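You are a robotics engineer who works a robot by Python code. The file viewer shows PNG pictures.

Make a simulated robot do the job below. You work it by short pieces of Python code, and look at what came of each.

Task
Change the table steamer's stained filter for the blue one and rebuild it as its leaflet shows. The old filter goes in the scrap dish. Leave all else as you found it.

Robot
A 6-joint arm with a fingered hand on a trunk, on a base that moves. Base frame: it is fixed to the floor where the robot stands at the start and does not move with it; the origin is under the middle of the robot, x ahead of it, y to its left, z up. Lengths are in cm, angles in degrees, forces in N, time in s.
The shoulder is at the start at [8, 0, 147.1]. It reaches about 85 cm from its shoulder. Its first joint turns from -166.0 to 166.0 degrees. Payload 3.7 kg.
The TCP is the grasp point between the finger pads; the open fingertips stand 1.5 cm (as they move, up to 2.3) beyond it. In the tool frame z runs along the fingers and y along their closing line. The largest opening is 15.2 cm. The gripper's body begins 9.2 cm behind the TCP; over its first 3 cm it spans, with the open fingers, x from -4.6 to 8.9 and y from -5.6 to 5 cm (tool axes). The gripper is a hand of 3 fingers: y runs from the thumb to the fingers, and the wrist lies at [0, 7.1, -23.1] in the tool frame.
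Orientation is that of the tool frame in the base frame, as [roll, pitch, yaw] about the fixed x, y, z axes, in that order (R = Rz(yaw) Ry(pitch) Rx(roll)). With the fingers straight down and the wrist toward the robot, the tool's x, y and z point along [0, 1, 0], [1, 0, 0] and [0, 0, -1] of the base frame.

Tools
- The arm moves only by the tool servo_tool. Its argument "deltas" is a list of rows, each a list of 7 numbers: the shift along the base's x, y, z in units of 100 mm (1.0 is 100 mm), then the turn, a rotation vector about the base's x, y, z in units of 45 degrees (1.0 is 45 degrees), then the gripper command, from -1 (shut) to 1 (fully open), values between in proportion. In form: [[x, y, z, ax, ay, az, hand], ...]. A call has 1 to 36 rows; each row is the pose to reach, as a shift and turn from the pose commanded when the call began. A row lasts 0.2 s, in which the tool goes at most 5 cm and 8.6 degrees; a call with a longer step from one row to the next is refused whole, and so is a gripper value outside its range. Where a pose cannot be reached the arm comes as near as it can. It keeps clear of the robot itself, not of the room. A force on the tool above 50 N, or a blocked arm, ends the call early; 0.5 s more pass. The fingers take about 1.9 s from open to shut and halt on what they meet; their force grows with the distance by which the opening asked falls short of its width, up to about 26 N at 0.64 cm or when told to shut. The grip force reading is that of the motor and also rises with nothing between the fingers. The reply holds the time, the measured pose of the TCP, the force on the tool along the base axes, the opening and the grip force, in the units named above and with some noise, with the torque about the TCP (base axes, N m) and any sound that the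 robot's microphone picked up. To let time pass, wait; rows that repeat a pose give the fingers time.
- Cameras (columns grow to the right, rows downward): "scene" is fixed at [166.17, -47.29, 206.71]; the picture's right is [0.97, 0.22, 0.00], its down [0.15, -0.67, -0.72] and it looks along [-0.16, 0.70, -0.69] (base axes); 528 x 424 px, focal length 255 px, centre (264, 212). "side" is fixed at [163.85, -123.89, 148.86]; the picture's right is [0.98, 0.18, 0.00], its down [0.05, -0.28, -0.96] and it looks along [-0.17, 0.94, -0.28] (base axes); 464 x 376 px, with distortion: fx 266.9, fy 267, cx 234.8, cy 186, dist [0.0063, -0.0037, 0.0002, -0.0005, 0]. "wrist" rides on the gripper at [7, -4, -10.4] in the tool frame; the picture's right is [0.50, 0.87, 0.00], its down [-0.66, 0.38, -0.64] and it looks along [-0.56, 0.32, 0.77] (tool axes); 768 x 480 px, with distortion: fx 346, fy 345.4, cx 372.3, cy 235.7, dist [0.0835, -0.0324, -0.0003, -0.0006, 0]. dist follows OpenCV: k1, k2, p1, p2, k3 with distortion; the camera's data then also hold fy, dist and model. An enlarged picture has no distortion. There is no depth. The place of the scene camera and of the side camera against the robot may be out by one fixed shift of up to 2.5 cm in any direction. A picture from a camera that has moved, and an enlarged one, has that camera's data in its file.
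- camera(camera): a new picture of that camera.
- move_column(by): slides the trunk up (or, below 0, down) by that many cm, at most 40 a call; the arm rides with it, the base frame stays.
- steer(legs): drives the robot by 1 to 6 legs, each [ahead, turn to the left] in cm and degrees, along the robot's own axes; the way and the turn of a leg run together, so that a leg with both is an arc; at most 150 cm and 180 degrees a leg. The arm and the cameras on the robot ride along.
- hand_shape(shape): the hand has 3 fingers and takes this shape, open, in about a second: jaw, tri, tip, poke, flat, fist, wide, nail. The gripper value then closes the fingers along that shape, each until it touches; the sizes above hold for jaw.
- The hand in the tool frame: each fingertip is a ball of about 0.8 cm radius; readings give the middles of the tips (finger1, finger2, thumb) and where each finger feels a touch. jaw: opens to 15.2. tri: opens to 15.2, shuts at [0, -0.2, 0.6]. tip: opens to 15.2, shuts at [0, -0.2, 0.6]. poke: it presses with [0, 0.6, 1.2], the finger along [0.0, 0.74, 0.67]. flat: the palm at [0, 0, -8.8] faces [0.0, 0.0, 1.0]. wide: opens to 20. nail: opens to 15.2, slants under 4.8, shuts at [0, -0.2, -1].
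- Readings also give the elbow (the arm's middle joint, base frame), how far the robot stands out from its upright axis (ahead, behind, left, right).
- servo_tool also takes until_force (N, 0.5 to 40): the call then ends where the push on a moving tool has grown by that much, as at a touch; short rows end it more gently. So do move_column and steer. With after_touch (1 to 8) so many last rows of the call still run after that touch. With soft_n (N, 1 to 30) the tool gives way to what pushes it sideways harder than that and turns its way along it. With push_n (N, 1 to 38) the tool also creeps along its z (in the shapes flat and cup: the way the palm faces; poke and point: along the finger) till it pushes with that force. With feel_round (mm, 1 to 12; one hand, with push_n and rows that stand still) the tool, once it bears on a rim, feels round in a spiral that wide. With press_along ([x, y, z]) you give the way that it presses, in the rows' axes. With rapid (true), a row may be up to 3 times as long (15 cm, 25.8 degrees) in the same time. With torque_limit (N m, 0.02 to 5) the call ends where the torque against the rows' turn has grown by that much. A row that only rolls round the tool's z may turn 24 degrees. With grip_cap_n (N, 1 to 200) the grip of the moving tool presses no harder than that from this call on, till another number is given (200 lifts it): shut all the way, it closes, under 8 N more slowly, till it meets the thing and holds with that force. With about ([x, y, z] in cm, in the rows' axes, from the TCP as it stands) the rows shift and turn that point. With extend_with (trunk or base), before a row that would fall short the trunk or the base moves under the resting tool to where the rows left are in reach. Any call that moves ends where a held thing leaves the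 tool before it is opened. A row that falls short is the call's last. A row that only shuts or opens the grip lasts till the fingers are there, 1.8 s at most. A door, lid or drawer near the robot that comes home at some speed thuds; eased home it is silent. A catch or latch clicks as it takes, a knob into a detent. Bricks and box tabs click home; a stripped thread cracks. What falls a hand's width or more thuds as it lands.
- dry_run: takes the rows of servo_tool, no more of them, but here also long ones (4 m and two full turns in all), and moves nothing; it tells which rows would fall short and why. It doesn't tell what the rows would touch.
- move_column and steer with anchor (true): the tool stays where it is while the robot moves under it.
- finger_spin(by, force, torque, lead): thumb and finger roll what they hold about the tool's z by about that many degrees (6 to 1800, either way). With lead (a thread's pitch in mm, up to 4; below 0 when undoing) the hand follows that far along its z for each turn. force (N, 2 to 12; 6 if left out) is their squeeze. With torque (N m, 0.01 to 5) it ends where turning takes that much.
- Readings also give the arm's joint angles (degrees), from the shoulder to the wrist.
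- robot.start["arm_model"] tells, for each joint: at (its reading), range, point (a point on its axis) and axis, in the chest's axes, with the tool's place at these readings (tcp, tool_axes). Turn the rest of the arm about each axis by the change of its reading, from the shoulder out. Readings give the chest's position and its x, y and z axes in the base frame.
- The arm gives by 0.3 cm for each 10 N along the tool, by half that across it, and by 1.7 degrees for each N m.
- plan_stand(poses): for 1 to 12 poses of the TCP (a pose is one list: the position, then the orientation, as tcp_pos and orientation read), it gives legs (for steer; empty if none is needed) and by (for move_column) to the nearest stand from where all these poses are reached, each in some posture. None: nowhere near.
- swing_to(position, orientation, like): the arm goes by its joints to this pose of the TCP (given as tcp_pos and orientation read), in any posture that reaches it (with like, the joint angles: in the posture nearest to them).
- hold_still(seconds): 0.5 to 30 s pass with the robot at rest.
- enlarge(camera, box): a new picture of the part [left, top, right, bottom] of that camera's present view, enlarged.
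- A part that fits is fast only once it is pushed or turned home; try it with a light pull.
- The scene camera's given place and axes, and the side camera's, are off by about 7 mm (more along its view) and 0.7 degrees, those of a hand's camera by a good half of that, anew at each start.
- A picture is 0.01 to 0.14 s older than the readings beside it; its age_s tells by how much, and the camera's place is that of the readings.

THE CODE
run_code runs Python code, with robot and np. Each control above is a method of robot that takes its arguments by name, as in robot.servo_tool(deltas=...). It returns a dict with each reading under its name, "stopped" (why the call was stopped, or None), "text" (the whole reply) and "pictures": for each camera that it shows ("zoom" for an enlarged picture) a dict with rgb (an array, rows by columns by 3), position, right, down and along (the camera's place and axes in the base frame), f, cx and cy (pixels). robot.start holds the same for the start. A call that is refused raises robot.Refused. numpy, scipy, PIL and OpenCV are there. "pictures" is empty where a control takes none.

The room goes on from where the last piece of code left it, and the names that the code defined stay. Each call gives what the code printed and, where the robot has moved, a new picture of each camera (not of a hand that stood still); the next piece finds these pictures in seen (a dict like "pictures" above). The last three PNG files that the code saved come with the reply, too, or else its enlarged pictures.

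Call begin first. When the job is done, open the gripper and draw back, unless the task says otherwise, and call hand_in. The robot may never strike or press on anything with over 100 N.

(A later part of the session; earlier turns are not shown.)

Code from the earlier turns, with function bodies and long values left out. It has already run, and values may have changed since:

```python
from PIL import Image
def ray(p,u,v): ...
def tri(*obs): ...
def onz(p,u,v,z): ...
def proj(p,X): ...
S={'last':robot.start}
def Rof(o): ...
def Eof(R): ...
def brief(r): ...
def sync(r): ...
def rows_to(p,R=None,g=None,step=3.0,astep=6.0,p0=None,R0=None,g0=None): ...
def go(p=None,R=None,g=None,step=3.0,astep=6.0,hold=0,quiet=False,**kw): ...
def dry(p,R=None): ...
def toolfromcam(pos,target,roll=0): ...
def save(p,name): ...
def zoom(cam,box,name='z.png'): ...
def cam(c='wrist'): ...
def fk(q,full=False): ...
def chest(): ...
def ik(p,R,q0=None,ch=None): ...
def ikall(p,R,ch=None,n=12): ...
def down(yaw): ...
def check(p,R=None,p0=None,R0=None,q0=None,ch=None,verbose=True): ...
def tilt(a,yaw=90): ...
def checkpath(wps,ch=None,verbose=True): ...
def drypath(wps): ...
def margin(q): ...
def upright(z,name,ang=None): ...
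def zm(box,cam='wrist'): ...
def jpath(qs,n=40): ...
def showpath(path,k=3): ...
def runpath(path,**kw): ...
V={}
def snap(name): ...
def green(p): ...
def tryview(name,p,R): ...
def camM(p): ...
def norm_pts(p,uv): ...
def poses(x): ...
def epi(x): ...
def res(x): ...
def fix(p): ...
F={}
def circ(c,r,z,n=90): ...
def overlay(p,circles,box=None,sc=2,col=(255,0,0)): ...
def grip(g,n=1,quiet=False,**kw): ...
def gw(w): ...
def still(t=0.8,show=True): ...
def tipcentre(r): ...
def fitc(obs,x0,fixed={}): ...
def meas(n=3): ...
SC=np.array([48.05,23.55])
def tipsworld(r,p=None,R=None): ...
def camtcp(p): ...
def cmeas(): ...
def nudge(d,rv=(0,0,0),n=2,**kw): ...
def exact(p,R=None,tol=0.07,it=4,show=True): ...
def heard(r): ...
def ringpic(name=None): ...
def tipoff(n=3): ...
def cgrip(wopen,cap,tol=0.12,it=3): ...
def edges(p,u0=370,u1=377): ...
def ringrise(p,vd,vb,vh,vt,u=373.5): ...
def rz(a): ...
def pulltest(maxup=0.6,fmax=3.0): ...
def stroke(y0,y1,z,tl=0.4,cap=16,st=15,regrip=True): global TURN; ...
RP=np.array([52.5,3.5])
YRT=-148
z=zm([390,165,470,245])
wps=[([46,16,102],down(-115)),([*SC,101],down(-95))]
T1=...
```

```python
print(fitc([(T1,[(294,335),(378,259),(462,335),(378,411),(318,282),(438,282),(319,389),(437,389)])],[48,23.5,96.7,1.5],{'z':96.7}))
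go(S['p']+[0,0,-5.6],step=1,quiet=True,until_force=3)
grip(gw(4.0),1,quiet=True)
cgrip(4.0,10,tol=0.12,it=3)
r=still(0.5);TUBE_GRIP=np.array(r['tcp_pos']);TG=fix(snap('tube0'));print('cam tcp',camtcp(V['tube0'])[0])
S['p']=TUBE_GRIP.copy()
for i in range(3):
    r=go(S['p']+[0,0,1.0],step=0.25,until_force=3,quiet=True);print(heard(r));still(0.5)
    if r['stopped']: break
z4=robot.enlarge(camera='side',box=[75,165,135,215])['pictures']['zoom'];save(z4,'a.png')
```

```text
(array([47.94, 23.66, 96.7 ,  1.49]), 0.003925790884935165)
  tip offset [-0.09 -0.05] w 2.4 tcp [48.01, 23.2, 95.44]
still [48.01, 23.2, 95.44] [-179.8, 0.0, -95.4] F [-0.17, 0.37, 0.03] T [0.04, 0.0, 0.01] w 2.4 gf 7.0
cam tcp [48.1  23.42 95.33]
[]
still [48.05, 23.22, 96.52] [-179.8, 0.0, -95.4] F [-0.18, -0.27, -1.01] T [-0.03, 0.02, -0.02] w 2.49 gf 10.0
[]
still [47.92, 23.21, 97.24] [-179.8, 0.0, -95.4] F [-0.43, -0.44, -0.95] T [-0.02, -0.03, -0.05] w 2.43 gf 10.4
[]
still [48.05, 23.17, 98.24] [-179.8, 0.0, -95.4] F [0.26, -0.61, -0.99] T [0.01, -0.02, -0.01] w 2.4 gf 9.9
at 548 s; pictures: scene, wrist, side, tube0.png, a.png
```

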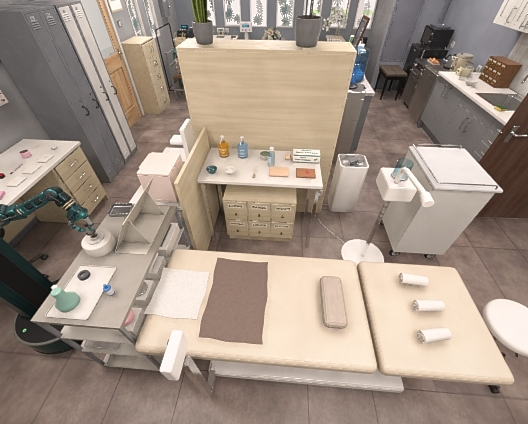

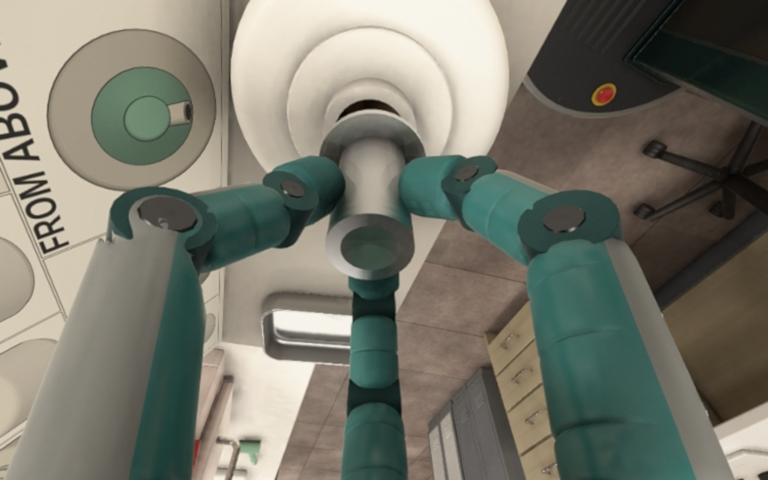

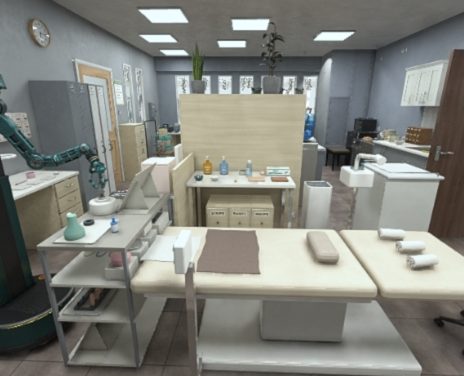

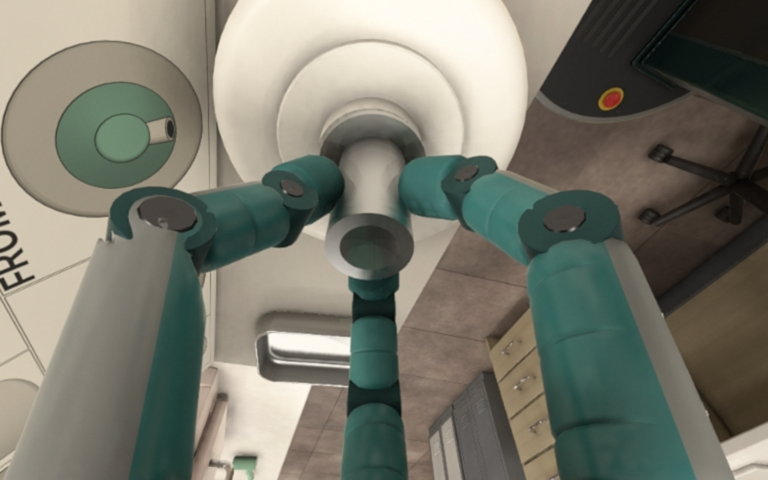

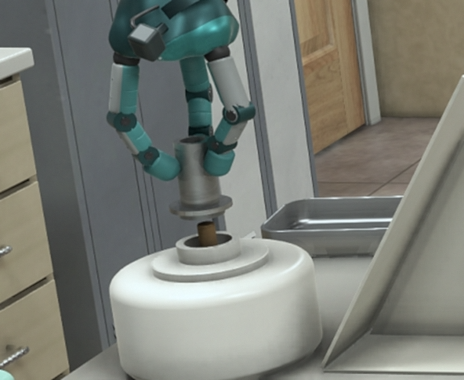

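```python
go(S['p']+[0,0,3.5],step=1,quiet=True)
def reach(p,yaw,dz):
    ch=(np.array([-0.06,0,147.18+dz]),np.eye(3));az=np.degrees(np.arctan2(p[1],p[0]-8))
    q,e=ik(p,down(yaw),[-az,25,0,80,-20,-70,-140],ch);return int(margin(q)) if e<0.1 else -1
for dz in (0,-5,-10,-15,-20,-25):
    print(dz,'tube',[reach([61.5,5,85],y,dz) for y in (-110,-120,-135)],'blue',[reach([72.7,-1.7,88],y,dz) for y in (-115,-125,-135)],'st102',[reach([48,23.5,102],y,dz) for y in (-85,-95)],'dish',[reach([40.8,54.4,87],y,dz) for y in (-55,-65,-80)])
```

```text
0 tube [-1, -1, -1] blue [-1, -1, -1] st102 [18, 28] dish [-1, -1, -1]
-5 tube [33, 38, 26] blue [-1, -1, -1] st102 [15, 22] dish [-1, -1, -1]
-10 tube [26, 38, 46] blue [-1, -1, -1] st102 [12, 13] dish [-1, -1, -1]
-15 tube [22, 33, 37] blue [-1, -1, -1] st102 [7, 6] dish [-1, -1, -1]
-20 tube [19, 29, 29] blue [19, -1, -1] st102 [0, -1] dish [24, 24, -1]
-25 tube [16, 25, 21] blue [20, 28, -1] st102 [-1, -1] dish [20, 31, 23]
at 549 s; pictures: scene, wrist, side
```

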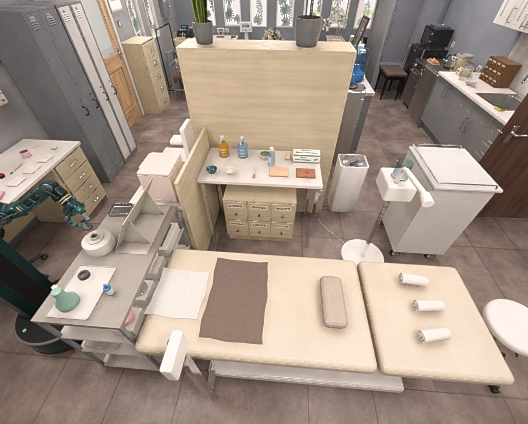

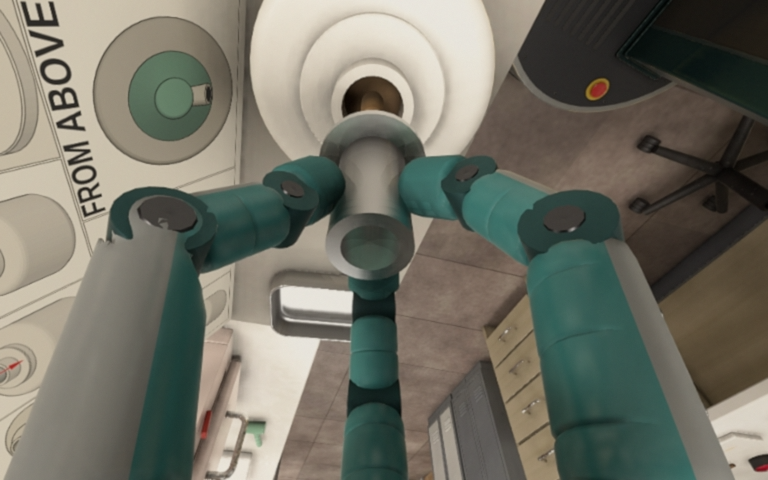

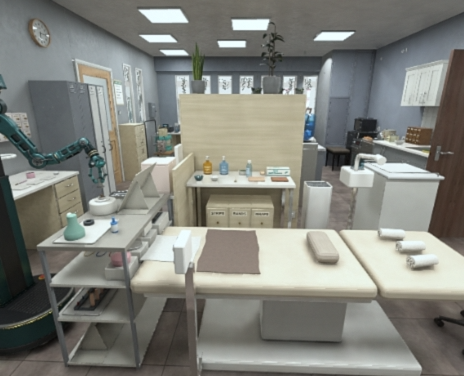

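```python
def column(by,anchor=False,**kw):
    b=np.array(S['last']['tcp_pos'])
    r=robot.move_column(by=by,anchor=anchor,**kw) if anchor else robot.move_column(by=by,**kw)
    S['last']=r;S['p']=np.array(r['tcp_pos'],float);brief(r);print(r['chest position']);return r
TP=np.array([61.3,5.0]);YT=-122
wps=[([54,10,102.5],down(-108)),([*TP,102.5],down(YT))]
if checkpath(wps)<0.1:
    for p,R in wps: r=go(p,R,step=2.5,astep=5,quiet=True)
    column(-10)
    if checkpath([([*TP,84],down(YT))])<0.1:
        go([*TP,87],down(YT),step=1.5,quiet=True,until_force=3);still()
        r=go([*TP,84.5],step=0.25,until_force=2)
        still()
        z=robot.enlarge(camera='side',box=[60,190,130,250])['pictures']['zoom'];save(z,'a.png')
```

```text
check: worst err 0.00 max step 3.8 end q [ -17.4    22.43    0.     94.55  -22.02  -83.13 -148.66]
check: worst err 0.00 max step 8.0 end q [ -10.62   34.38    0.     73.55  -26.45  -77.63 -138.73]
clock:555.7 | tcp_pos:[61.47, 5.23, 92.43] | orientation:[-179.8, 0.0, -121.9] | wrist_force:[-0.1, 0.3, -0.9] | wrist_torque:[-0.01, 0.02, 0.01] | grip_width:2.46 | grasp_force:10.2 | joint angles:[-10.7, 34.5, 0.0, 72.9, -26.7, -77.0, -138.4] | STOP: None
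   > touch: [[1.22, 0.7, 0.61], [-1.3, 0.66, 0.56], [-0.03, -1.5, 0.56]]
[0.04, -0.05, 137.12]
check: worst err 0.00 max step 6.8 end q [ -10.55   33.87    0.     55.74  -29.67  -61.4  -129.63]
still [61.3, 4.97, 86.91] [-179.8, 0.0, -121.9] F [-0.17, 0.3, -1.15] T [0.02, 0.01, -0.02] w 2.52 gf 9.6
clock:561.1 | tcp_pos:[61.33, 4.9, 85.7] | orientation:[-179.8, 0.0, -121.9] | wrist_force:[0.4, 0.7, 1.0] | wrist_torque:[-0.04, 0.0, 0.01] | grip_width:2.47 | grasp_force:10.1 | joint angles:[-10.4, 33.3, 0.0, 60.3, -28.8, -64.6, -131.9] | STOP: stopped in row 8: the force on the tool changed by as much as was asked; the commanded pose now lies on the row's line, as far along as the tool got
   > touch: [[1.22, 0.77, 0.6], [-1.24, 0.67, 0.64], [0.01, -1.45, 0.66]]
   > joints allow a turn about the tool's z of: [50.0, -30.0]
   > stopped in row 8: the force on the tool changed by as much as was asked; the commanded pose now lies on the row's line, as far along as the tool got
still [61.32, 4.9, 85.7] [-179.8, 0.0, -121.9] F [-0.19, 0.06, -0.32] T [0.05, -0.04, 0.01] w 2.47 gf 10.0
at 562 s; pictures: scene, wrist, side, a.png
```

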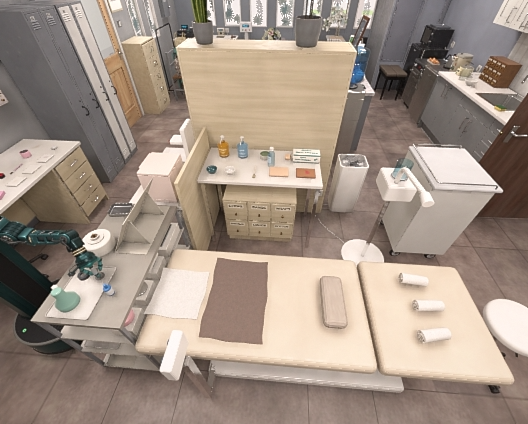

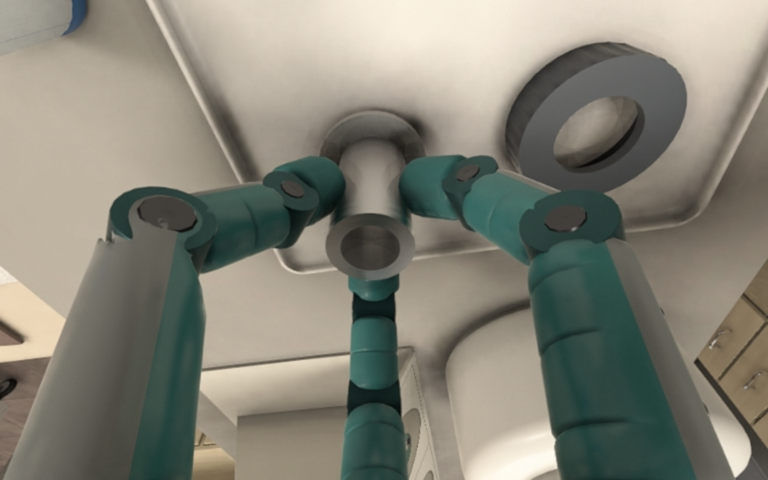

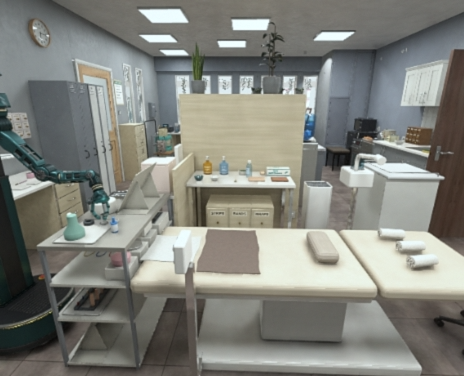

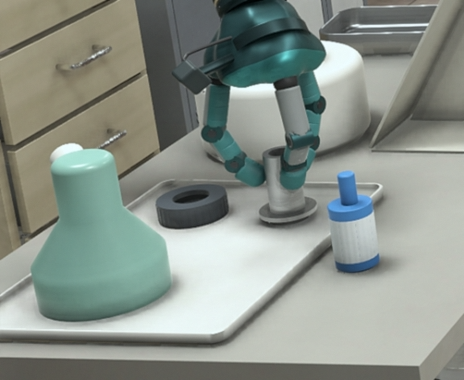

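```python
TUBE_SET=np.array(S['last']['tcp_pos'])
grip(gw(3.2),1,quiet=True);grip(gw(5.0),1,quiet=True)
go([*TP,91],step=1.2,quiet=True);snap('ts0')
wps=[([57,8,98],down(-112)),([50,17,98],down(-100))]
if checkpath(wps)<0.1:
    for p,R in wps: r=go(p,R,quiet=True)
    snap('f0');Z0=fix(zm([290,110,450,270]));save(Z0,'a.png')
    go([*SC,97],down(-95),quiet=True);exact([48.05,23.55,97],down(-95),it=2)
    snap('f1');Z1=fix(zm([300,70,450,200]));save(Z1,'b.png')
```

```text
check: worst err 0.00 max step 8.9 end q [ -14.16   29.99    0.     94.05  -22.28  -89.93 -150.73]
check: worst err 0.00 max step 3.6 end q [ -27.58   23.76    0.    105.28  -23.16  -94.99 -151.61]
exact [47.98 23.67 96.85] [179.97  -0.3  -95.07] it 1 reading [47.95, 23.55, 97.16]
at 572 s; pictures: scene, wrist, side, a.png, f1.png, b.png
```

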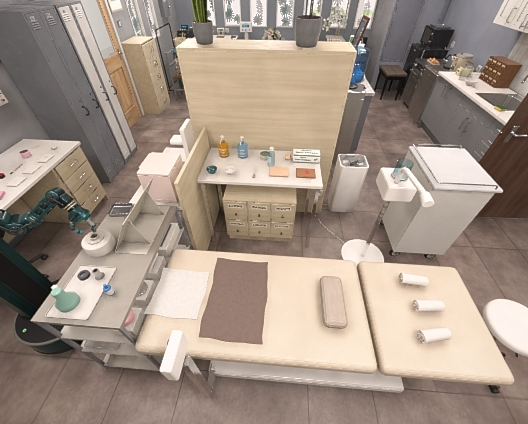

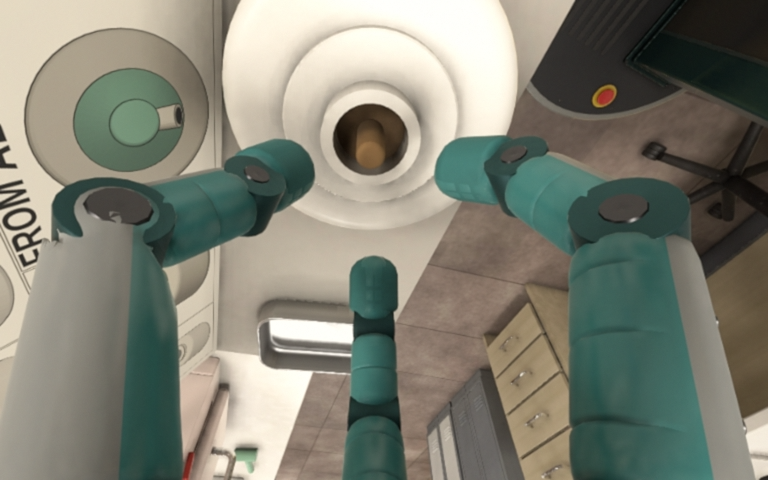

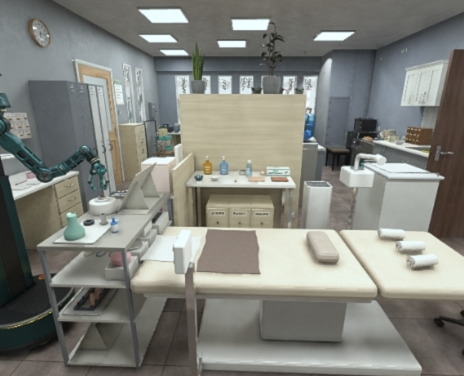

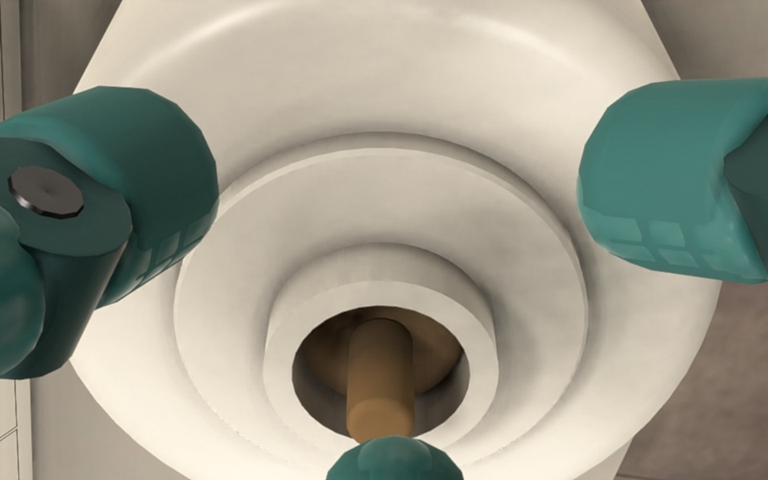

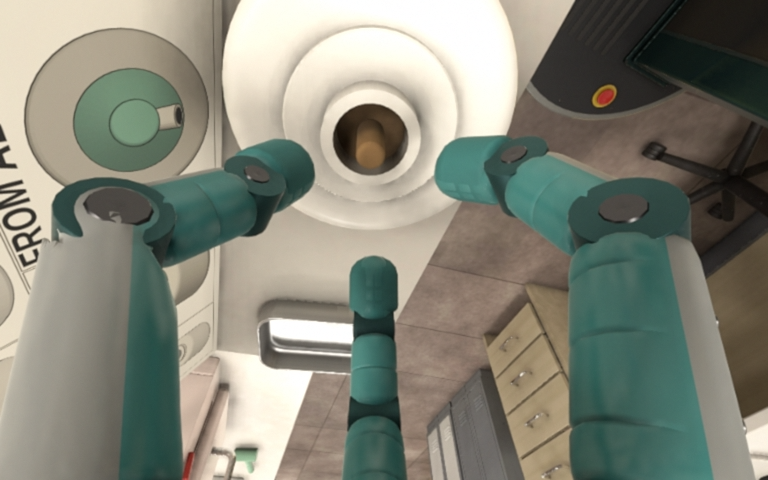

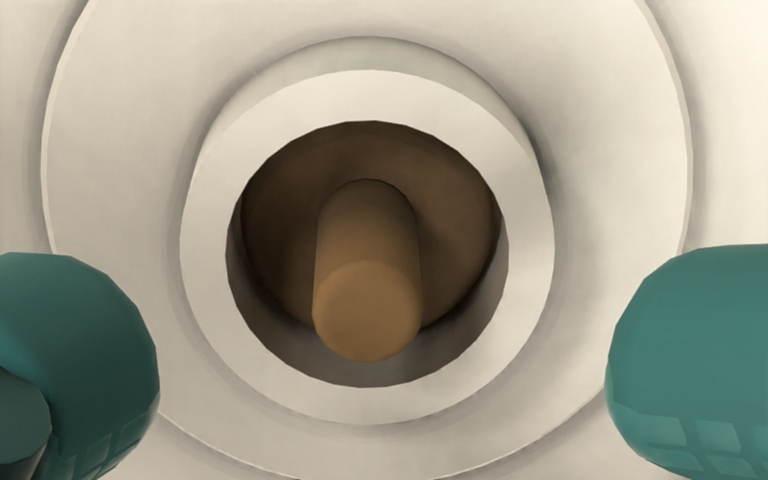

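```python
bore1=[(226,250),(368,121),(509,250),(368,388),(270,158),(466,160),(265,347),(470,347)]
bore0=[(292,372),(381,306),(470,372),(318,325),(444,325),(320,421),(443,421)]
print('bore',fitc([(Z1,bore1),(Z0,bore0)],[48,23.5,91,1.9]))
print('rim',fitc([(Z1,[(180,250),(368,70),(555,250),(368,424)]),(Z0,[(263,372),(381,280),(499,372)])],[48,23.5,91,2.4]))
print('stem',fitc([(Z1,[(312,312),(368,261),(424,312),(368,362)]),(Z0,[(347,420),(381,399),(415,420)])],[48,23.5,92.5,.65]))
print('stem',fitc([(Z1,[(312,312),(368,261),(424,312),(368,362)])],[48,23.5,92.5,.65],{'x':48.0,'y':23.6}))
print('cap',fitc([(Z1,[(243,225),(493,225),(290,316),(450,314)])],[48,23.5,89.5,1.7],{'x':48.0,'y':23.6}))
```

```text
bore (array([48.02, 23.48, 90.8 ,  1.86]), 0.009295188816698769)
rim (array([48.03, 23.46, 90.82,  2.46]), 0.012344504716798774)
stem (array([48.05, 23.38, 92.41,  0.68]), 0.005954876559499459)
stem (array([48.  , 23.6 , 91.96,  0.7 ]), 0.030180591975276727)
cap (array([48.  , 23.6 , 89.43,  1.75]), 0.03908124321777431)
at 572 s; pictures: none, as the robot has not moved
```

```python
SC=np.array([48.05,23.5])
grip(gw(2.8),1,quiet=True)
go([*SC,93.6],step=1,quiet=True);exact([*SC,93.6],down(-95),it=3)
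r=go([*SC,91.8],step=0.2,until_force=1.5);still(0.5)
print(camtcp(cam())[0])
z4=robot.enlarge(camera='side',box=[80,175,125,210])['pictures']['zoom'];save(z4,'a.png')
```

```text
exact [47.87 23.53 93.58] [179.63   0.1  -95.15] it 2 reading [47.92, 23.41, 93.87]
clock:580.1 | tcp_pos:[48.03, 23.31, 92.28] | orientation:[179.8, 0.1, -95.0] | wrist_force:[0.0, 0.3, -0.5] | wrist_torque:[0.0, 0.01, 0.0] | grip_width:2.87 | grasp_force:0.1 | joint angles:[-35.9, 21.7, 0.0, 95.0, -24.9, -85.1, -143.9] | STOP: stopped in row 9: the force on the tool changed by as much as was asked; the commanded pose now lies on the row's line, as far along as the tool got
   > joints allow a turn about the tool's z of: [60.0, -20.0]
   > stopped in row 9: the force on the tool changed by as much as was asked; the commanded pose now lies on the row's line, as far along as the tool got
still [48.02, 23.31, 92.28] [179.8, 0.1, -95.0] F [-0.15, -0.04, 0.47] T [-0.02, -0.02, 0.02] w 2.87 gf 0.0
[47.96 23.54 92.31]
at 581 s; pictures: scene, wrist, side, a.png
```

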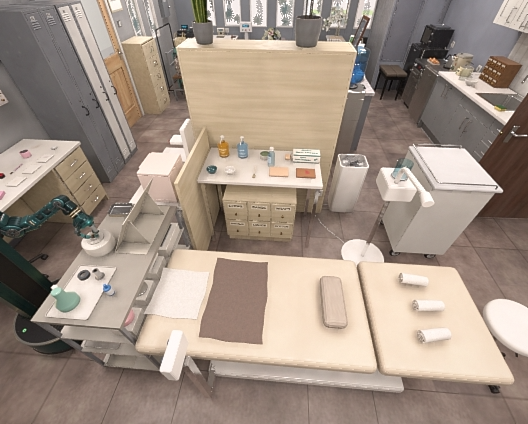

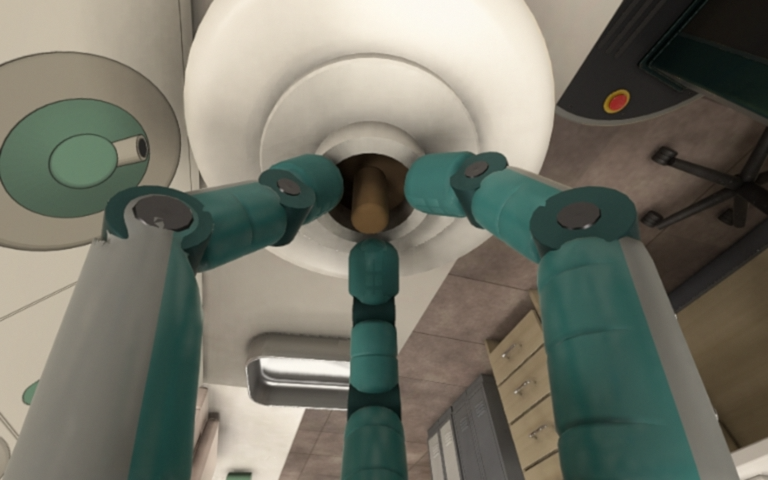

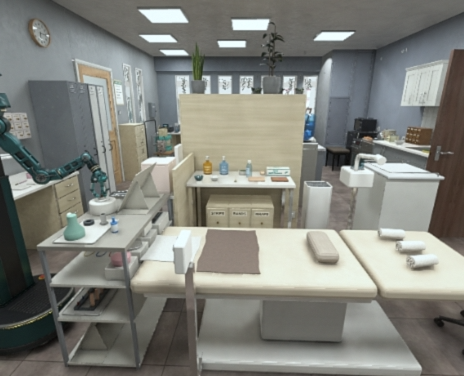

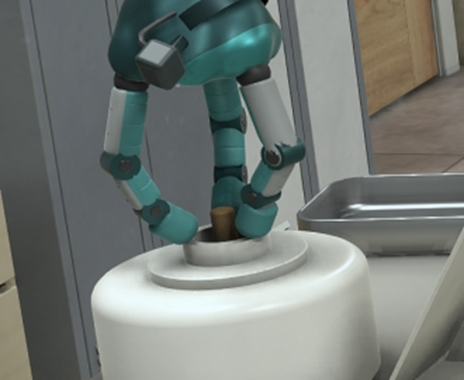

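```python
nudge([0.08,0,0.08],n=1)
r=grip(-1,2,grip_cap_n=9);print(tipcentre(r));r=still(0.8)
FILT_GRIP=np.array(r['tcp_pos']);FG=fix(snap('fg'));print(camtcp(V['fg'])[0]);S['p']=FILT_GRIP.copy()
for i in range(2):
    r=go(S['p']+[0,0,1.2],step=0.25,until_force=4,quiet=True);print(heard(r));still(0.5)
    if r['stopped']: break
z4=robot.enlarge(camera='side',box=[80,175,125,210])['pictures']['zoom'];save(z4,'a.png')
```

```text
clock:583.3 | tcp_pos:[47.97, 23.38, 92.55] | orientation:[179.8, 0.1, -95.0] | wrist_force:[1.7, 0.7, 0.1] | wrist_torque:[-0.04, -0.02, 0.01] | grip_width:0.87 | grasp_force:9.4 | joint angles:[-35.9, 21.7, 0.0, 95.5, -24.9, -85.4, -144.1] | STOP: None
   > mean force: [0.42, -0.07, 0.13]
   > touch: [[0.52, 0.39, 0.63], [-0.59, 0.38, 0.57], [0.08, -0.77, 0.65]]
   > joints allow a turn about the tool's z of: [60.0, -20.0]
   tips [[1.08, 0.53, 0.61], [-1.13, 0.59, 0.59], [-0.03, -1.3, 0.62]]
(array([-0.04, -0.04]), np.float64(1.258562639043313))
still [47.97, 23.38, 92.54] [179.8, 0.1, -95.0] F [1.24, -0.24, -0.01] T [-0.01, 0.01, 0.03] w 0.87 gf 8.4
[47.92 23.4  92.33]
[]
still [48.06, 23.47, 93.66] [179.8, 0.1, -95.0] F [1.58, 0.71, -1.1] T [-0.02, -0.03, 0.01] w 0.87 gf 9.0
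[]
still [48.06, 23.28, 95.11] [179.7, 0.1, -95.0] F [0.07, -0.1, -0.46] T [0.03, -0.04, -0.02] w 0.89 gf 8.7
at 589 s; pictures: scene, wrist, side, fg.png, a.png
```

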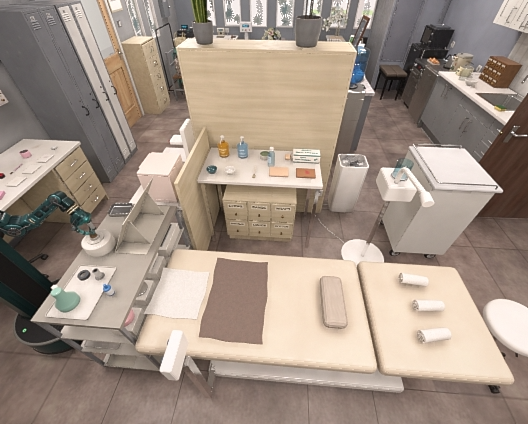

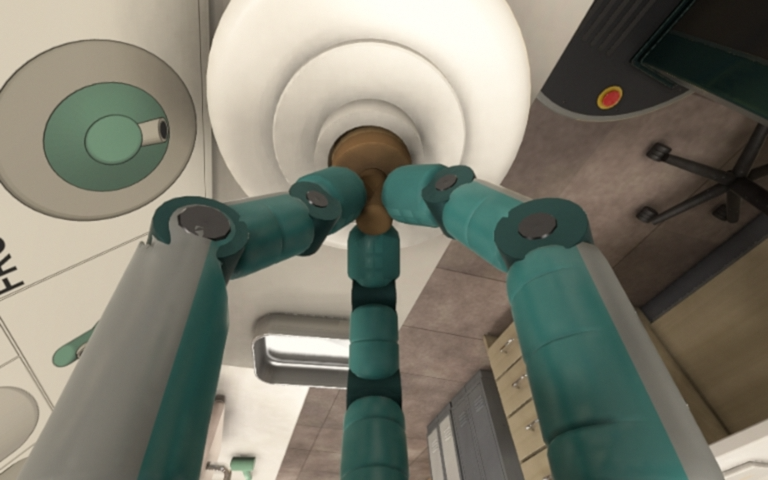

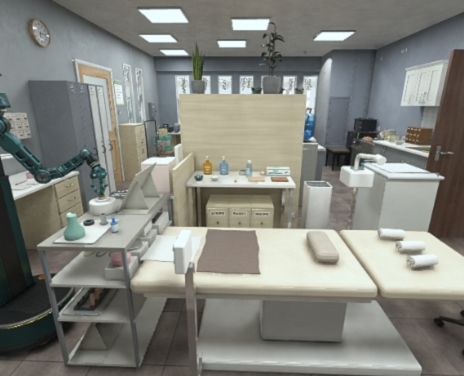

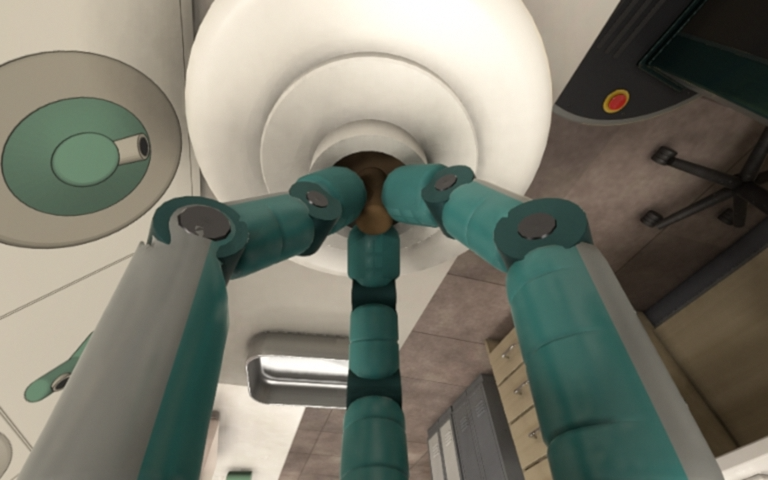

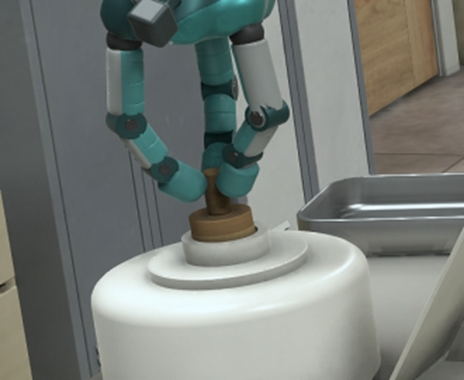

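```python
for i in range(3):
    r=go(S['p']+[0,0,2.2],step=0.4,until_force=4,quiet=True);print(heard(r));still(0.5)
    if r['stopped']: break
z4=robot.enlarge(camera='side',box=[75,165,135,215])['pictures']['zoom'];save(z4,'a.png')
DP=np.array([40.8,54.4])
ch24=(np.array([-0.06,0,147.18-22]),np.eye(3))
w,q=check([42,42,102],down(-72));w,q=check([*DP,102],down(-60),[42,42,102],down(-72),q)
for z in (92,90,88,86): print(z,reach([*DP,z],-60,-22))
```

```text
[]
still [47.75, 23.32, 97.07] [179.8, 0.1, -95.0] F [0.33, -0.36, -0.05] T [-0.01, -0.05, -0.01] w 0.89 gf 9.1
[]
still [47.81, 23.35, 99.36] [179.8, 0.1, -95.0] F [0.26, -0.13, -0.42] T [0.02, -0.01, 0.01] w 0.92 gf 9.3
[]
still [47.95, 23.17, 101.55] [179.7, 0.1, -95.0] F [0.12, -0.52, -0.85] T [0.02, 0.01, -0.01] w 0.88 gf 8.8
check: worst err 0.00 max step 4.4 end q [ -55.51   40.06    0.     84.12  -23.04  -90.48 -149.75]
check: worst err 0.00 max step 11.7 end q [ -62.26   59.29    0.     43.44  -21.59  -68.81 -146.06]
92 24
90 26
88 27
86 29
at 595 s; pictures: scene, wrist, side, a.png
```

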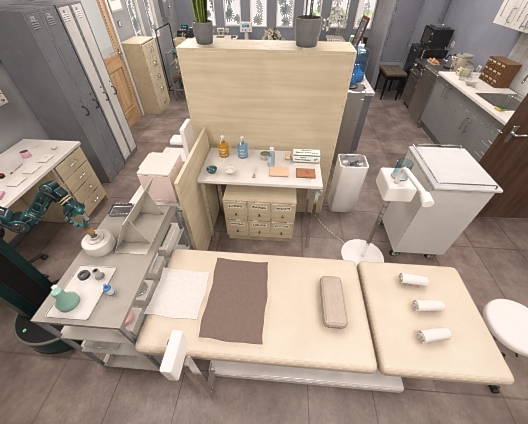

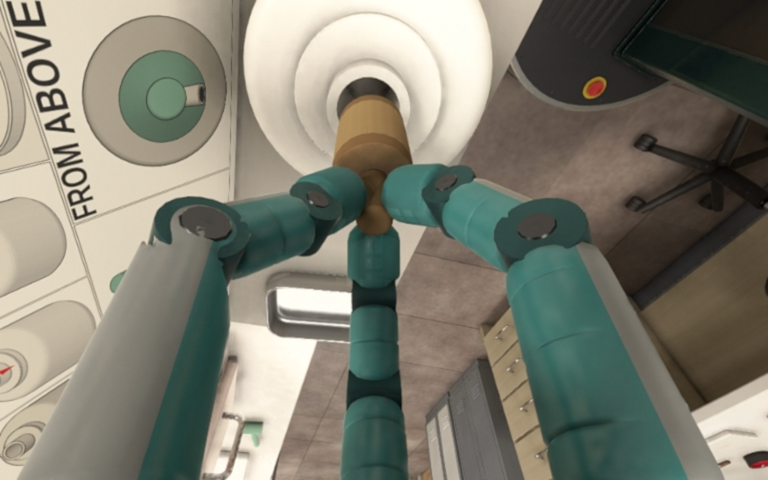

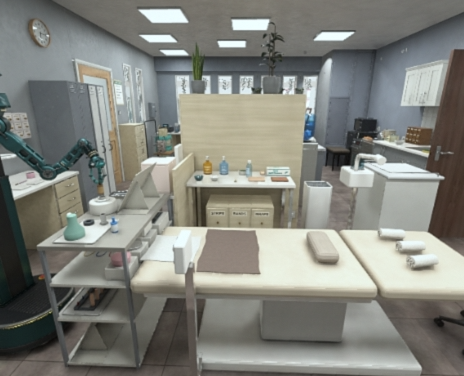

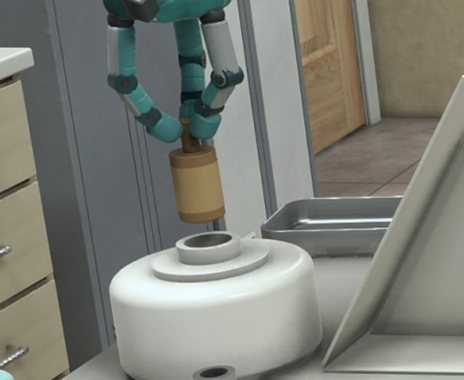

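```python
go(S['p']+[0,0,1.5],quiet=True)
wps=[([42,42,103],down(-72)),([*DP,103],down(-60))]
if checkpath(wps)<0.1:
    for p,R in wps: r=go(p,R,step=2.0,astep=4,quiet=True)
    column(-9)
    p=fix(snap('d0'))
    Image.fromarray(overlay(p,[circ(DP,1.7,80.3,30)],None,1)).save('a.png')
    z=robot.enlarge(camera='scene',box=[90,175,150,230])['pictures']['zoom'];save(z,'b.png')
```

```text
check: worst err 0.00 max step 4.4 end q [ -55.51   40.87    0.     84.9   -23.05  -91.94 -150.37]
check: worst err 0.00 max step 11.3 end q [ -62.26   59.63    0.     44.88  -21.34  -70.46 -146.75]
clock:602.0 | tcp_pos:[40.59, 54.11, 93.99] | orientation:[-179.8, -0.1, -60.0] | wrist_force:[-0.2, -0.1, -0.4] | wrist_torque:[0.0, -0.01, -0.02] | grip_width:0.78 | grasp_force:8.8 | joint angles:[-62.5, 58.8, 0.0, 46.5, -21.6, -71.3, -146.8] | STOP: None
   > touch: [[0.59, 0.3, 0.58], [-0.6, 0.38, 0.55], [0.04, -0.71, 0.65]]
[-0.01, 0.05, 128.17]
at 602 s; pictures: scene, wrist, side, d0.png, a.png, b.png
```

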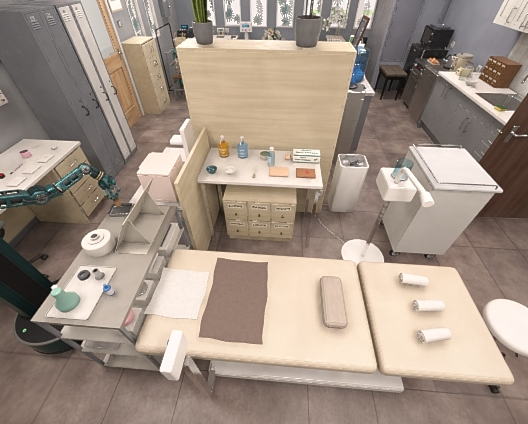

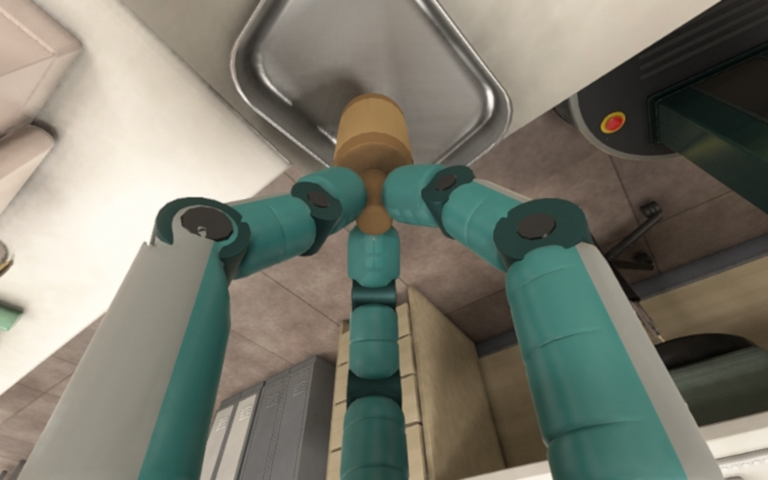

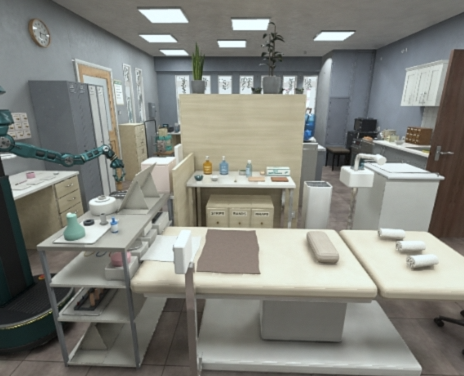

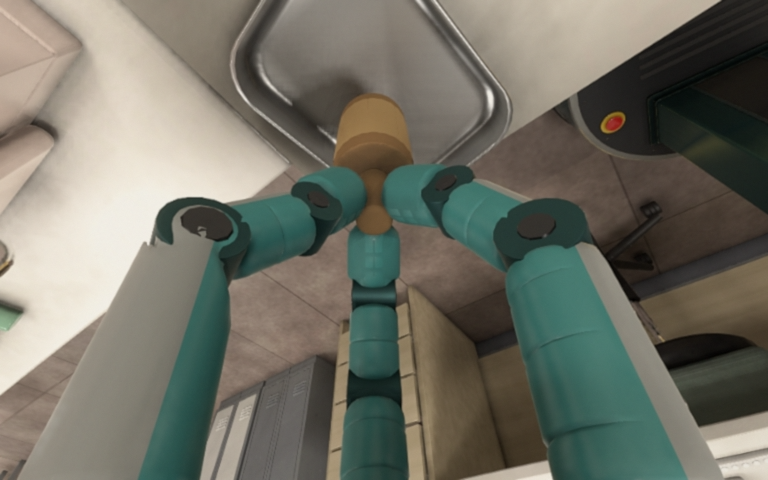

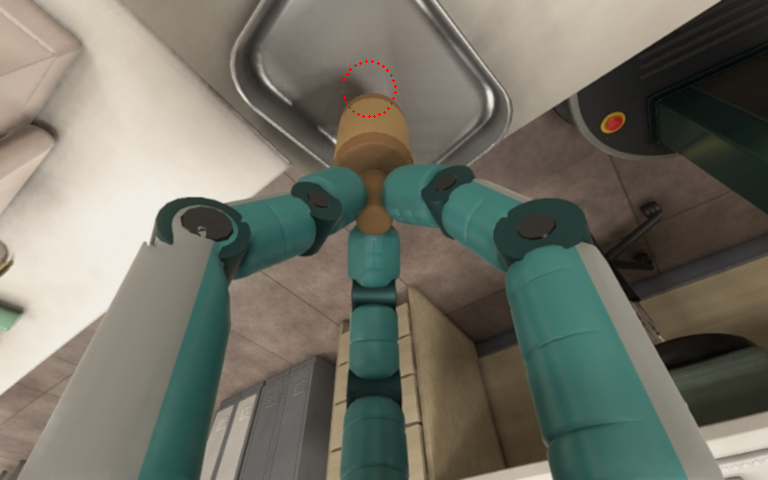

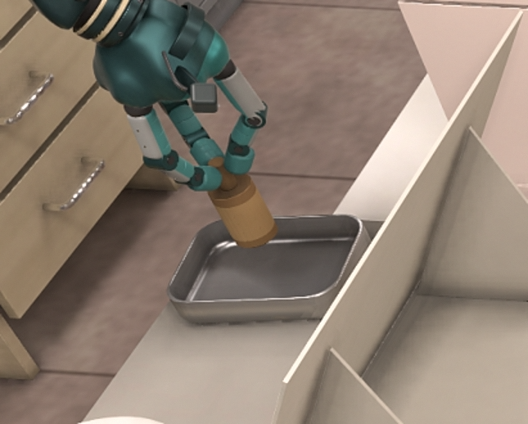

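```python
column(-3.5)
r=go(S['p']+[0,0,-2.5],step=0.25,until_force=1.5);still(0.5)
print('touch z',S['last']['tcp_pos'])
if r['stopped']:
    OLD_Z=S['last']['tcp_pos'][2]
    grip(gw(1.9),1,quiet=True);grip(gw(4.0),1,quiet=True)
    go(S['p']+[0,0,5],step=1,quiet=True)
    z=robot.enlarge(camera='scene',box=[90,175,150,230])['pictures']['zoom'];save(z,'b.png')
```

```text
clock:603.6 | tcp_pos:[40.54, 54.16, 90.48] | orientation:[-179.9, -0.2, -60.0] | wrist_force:[-0.8, -0.1, -0.5] | wrist_torque:[0.0, 0.03, 0.02] | grip_width:0.79 | grasp_force:9.4 | joint angles:[-62.5, 58.8, 0.0, 46.7, -21.6, -71.4, -146.9] | STOP: None
   > touch: [[0.56, 0.27, 0.61], [-0.63, 0.41, 0.58], [0.02, -0.7, 0.62]]
[0.0, 0.1, 124.6]
clock:605.5 | tcp_pos:[40.62, 54.16, 89.24] | orientation:[-179.9, -0.2, -59.9] | wrist_force:[1.3, 0.1, -0.2] | wrist_torque:[-0.01, -0.02, 0.0] | grip_width:0.77 | grasp_force:9.0 | joint angles:[-62.5, 58.4, 0.0, 44.8, -21.8, -69.4, -146.1] | STOP: stopped in row 7: the force on the tool changed by as much as was asked; the commanded pose now lies on the row's line, as far along as the tool got
   > touch: [[0.68, 0.33, 0.59], [-0.57, 0.39, 0.52], [0.05, -0.68, 0.56]]
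   > joints allow a turn about the tool's z of: [20.0, -20.0]
   > stopped in row 7: the force on the tool changed by as much as was asked; the commanded pose now lies on the row's line, as far along as the tool got
still [40.61, 54.13, 89.22] [-179.9, -0.2, -60.0] F [0.31, -0.12, -0.09] T [-0.01, 0.01, -0.01] w 0.79 gf 8.7
touch z [40.61, 54.13, 89.22]
at 609 s; pictures: scene, wrist, side, b.png
```

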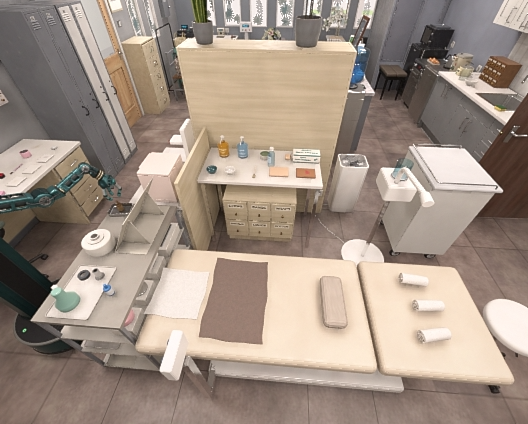

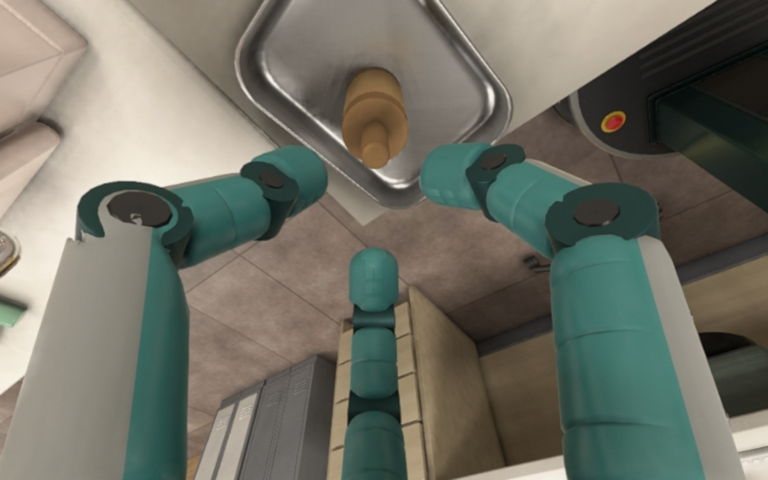

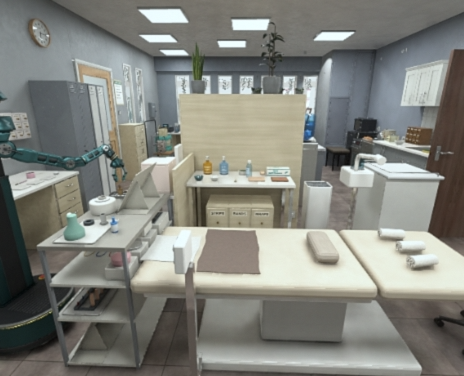

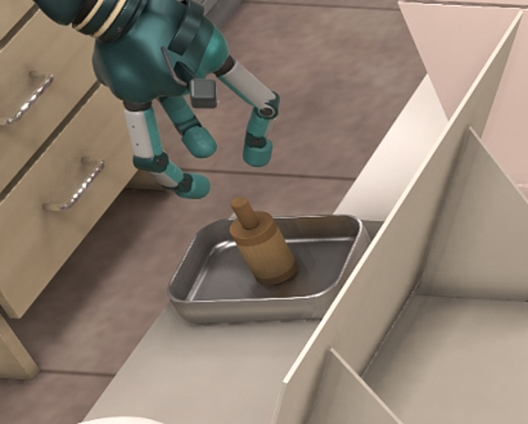

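```python
column(11)
BP=np.array([72.74,-1.73]);YB=-122
wps=[([42,42,104],down(-72)),([*SC,102],down(-92))]
if checkpath(wps)<0.1:
    for p,R in wps: r=go(p,R,quiet=True)
    Z2=fix(zm([300,30,450,160]));save(Z2,'a.png')
wps=[([56,8,103],down(-110)),([*BP,103.5],down(YB))]
if checkpath(wps)<0.1:
    for p,R in wps: r=go(p,R,quiet=True)
    column(-9)
    snap('b0');ZB0=fix(zm([310,50,440,190]));save(ZB0,'b.png')
```

```text
clock:611.3 | tcp_pos:[40.61, 54.31, 105.23] | orientation:[-179.9, -0.2, -60.0] | wrist_force:[-0.3, -0.1, 0.5] | wrist_torque:[0.0, -0.03, -0.02] | grip_width:3.76 | grasp_force:0.1 | joint angles:[-62.5, 61.1, 0.0, 49.9, -21.0, -76.6, -148.9] | STOP: None
[-0.05, 0.05, 135.57]
check: worst err 0.00 max step 10.0 end q [ -55.51   43.1     0.     86.61  -23.15  -95.56 -151.92]
check: worst err 0.00 max step 4.3 end q [ -35.66   30.78    0.    107.    -23.76 -103.02 -155.07]
check: worst err 0.00 max step 3.7 end q [ -14.02   34.47    0.    102.22  -21.47 -101.08 -156.97]
check: worst err 0.00 max step 17.2 end q [  -1.89   65.55    0.     36.2   -22.63  -68.52 -144.07]
clock:620.1 | tcp_pos:[72.68, -1.68, 94.64] | orientation:[180.0, 0.1, -121.9] | wrist_force:[0.3, -0.2, 0.1] | wrist_torque:[-0.04, 0.02, 0.0] | grip_width:3.76 | grasp_force:0.0 | joint angles:[-1.9, 64.8, 0.0, 38.1, -22.3, -69.5, -144.5] | STOP: None
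[0.11, 0.07, 126.58]
at 621 s; pictures: scene, wrist, side, a.png, b0.png, b.png
```

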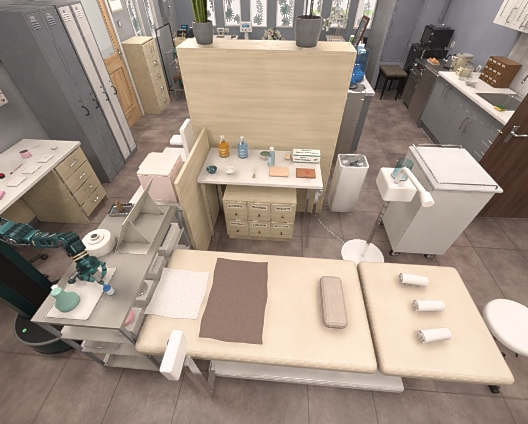

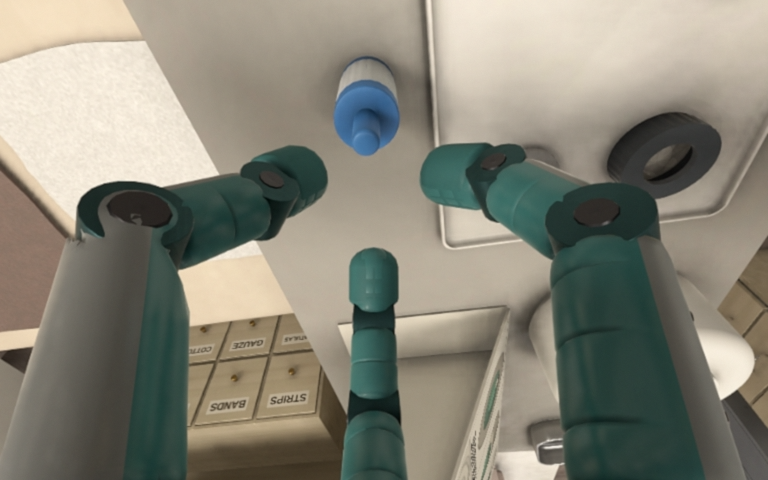

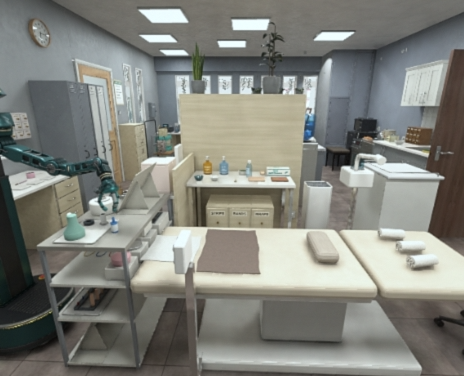

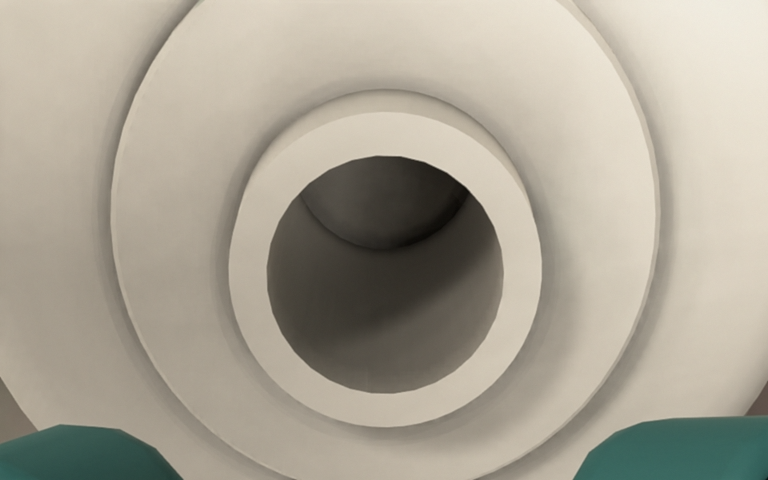

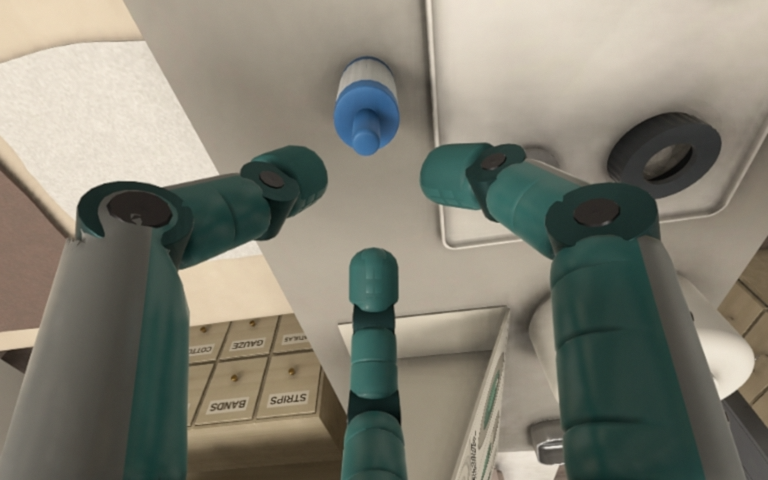

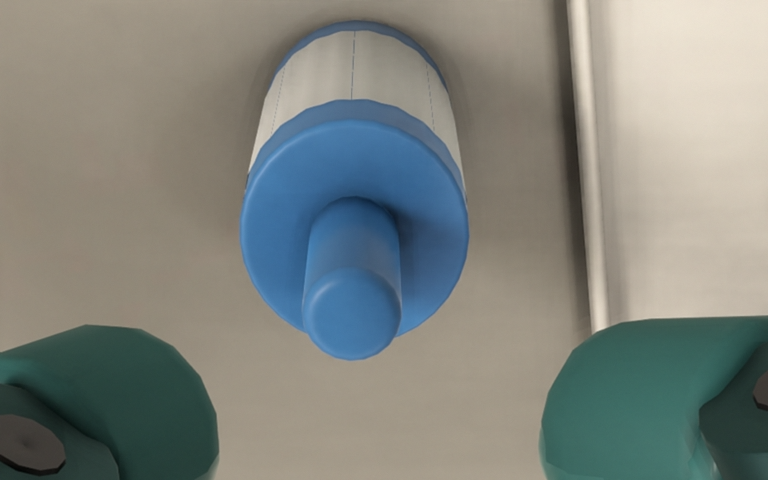

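```python
pts=[(302,312),(352,267),(402,312),(352,360),(317,346),(388,346)]
s1=fitc([(ZB0,pts)],[72.7,-1.7,88.7,.68],{'z':88.7});print(s1)
s2=fitc([(ZB0,[(241,232),(355,121),(469,232),(275,152),(435,152),(275,310),(433,310)])],[72.7,-1.7,85.9,1.7],{'z':85.9});print(s2)
print(tri((F['w0'],519,158),(F['v4'],269,282),(F['v5'],133,163),(ZB0,352,314)))
print(camtcp(V['b0'])[0],S['p'])
column(-3)
```

```text
(array([73.  , -1.72, 88.7 ,  0.69]), 0.0024015413147361175)
(array([73.  , -1.68, 85.9 ,  1.77]), 0.015010582265157302)
(array([72.92, -1.72, 88.73]), [0.13, 0.08, 0.07, 0.08])
[72.81 -1.46 94.47] [72.68 -1.68 94.64]
clock:621.7 | tcp_pos:[72.64, -1.68, 91.65] | orientation:[180.0, 0.1, -121.9] | wrist_force:[0.2, -0.5, 0.5] | wrist_torque:[-0.02, -0.01, -0.03] | grip_width:3.76 | grasp_force:0.0 | joint angles:[-1.9, 64.7, 0.0, 37.9, -22.4, -69.2, -144.3] | STOP: None
[-0.13, -0.02, 123.8]
at 622 s; pictures: scene, wrist, side
```

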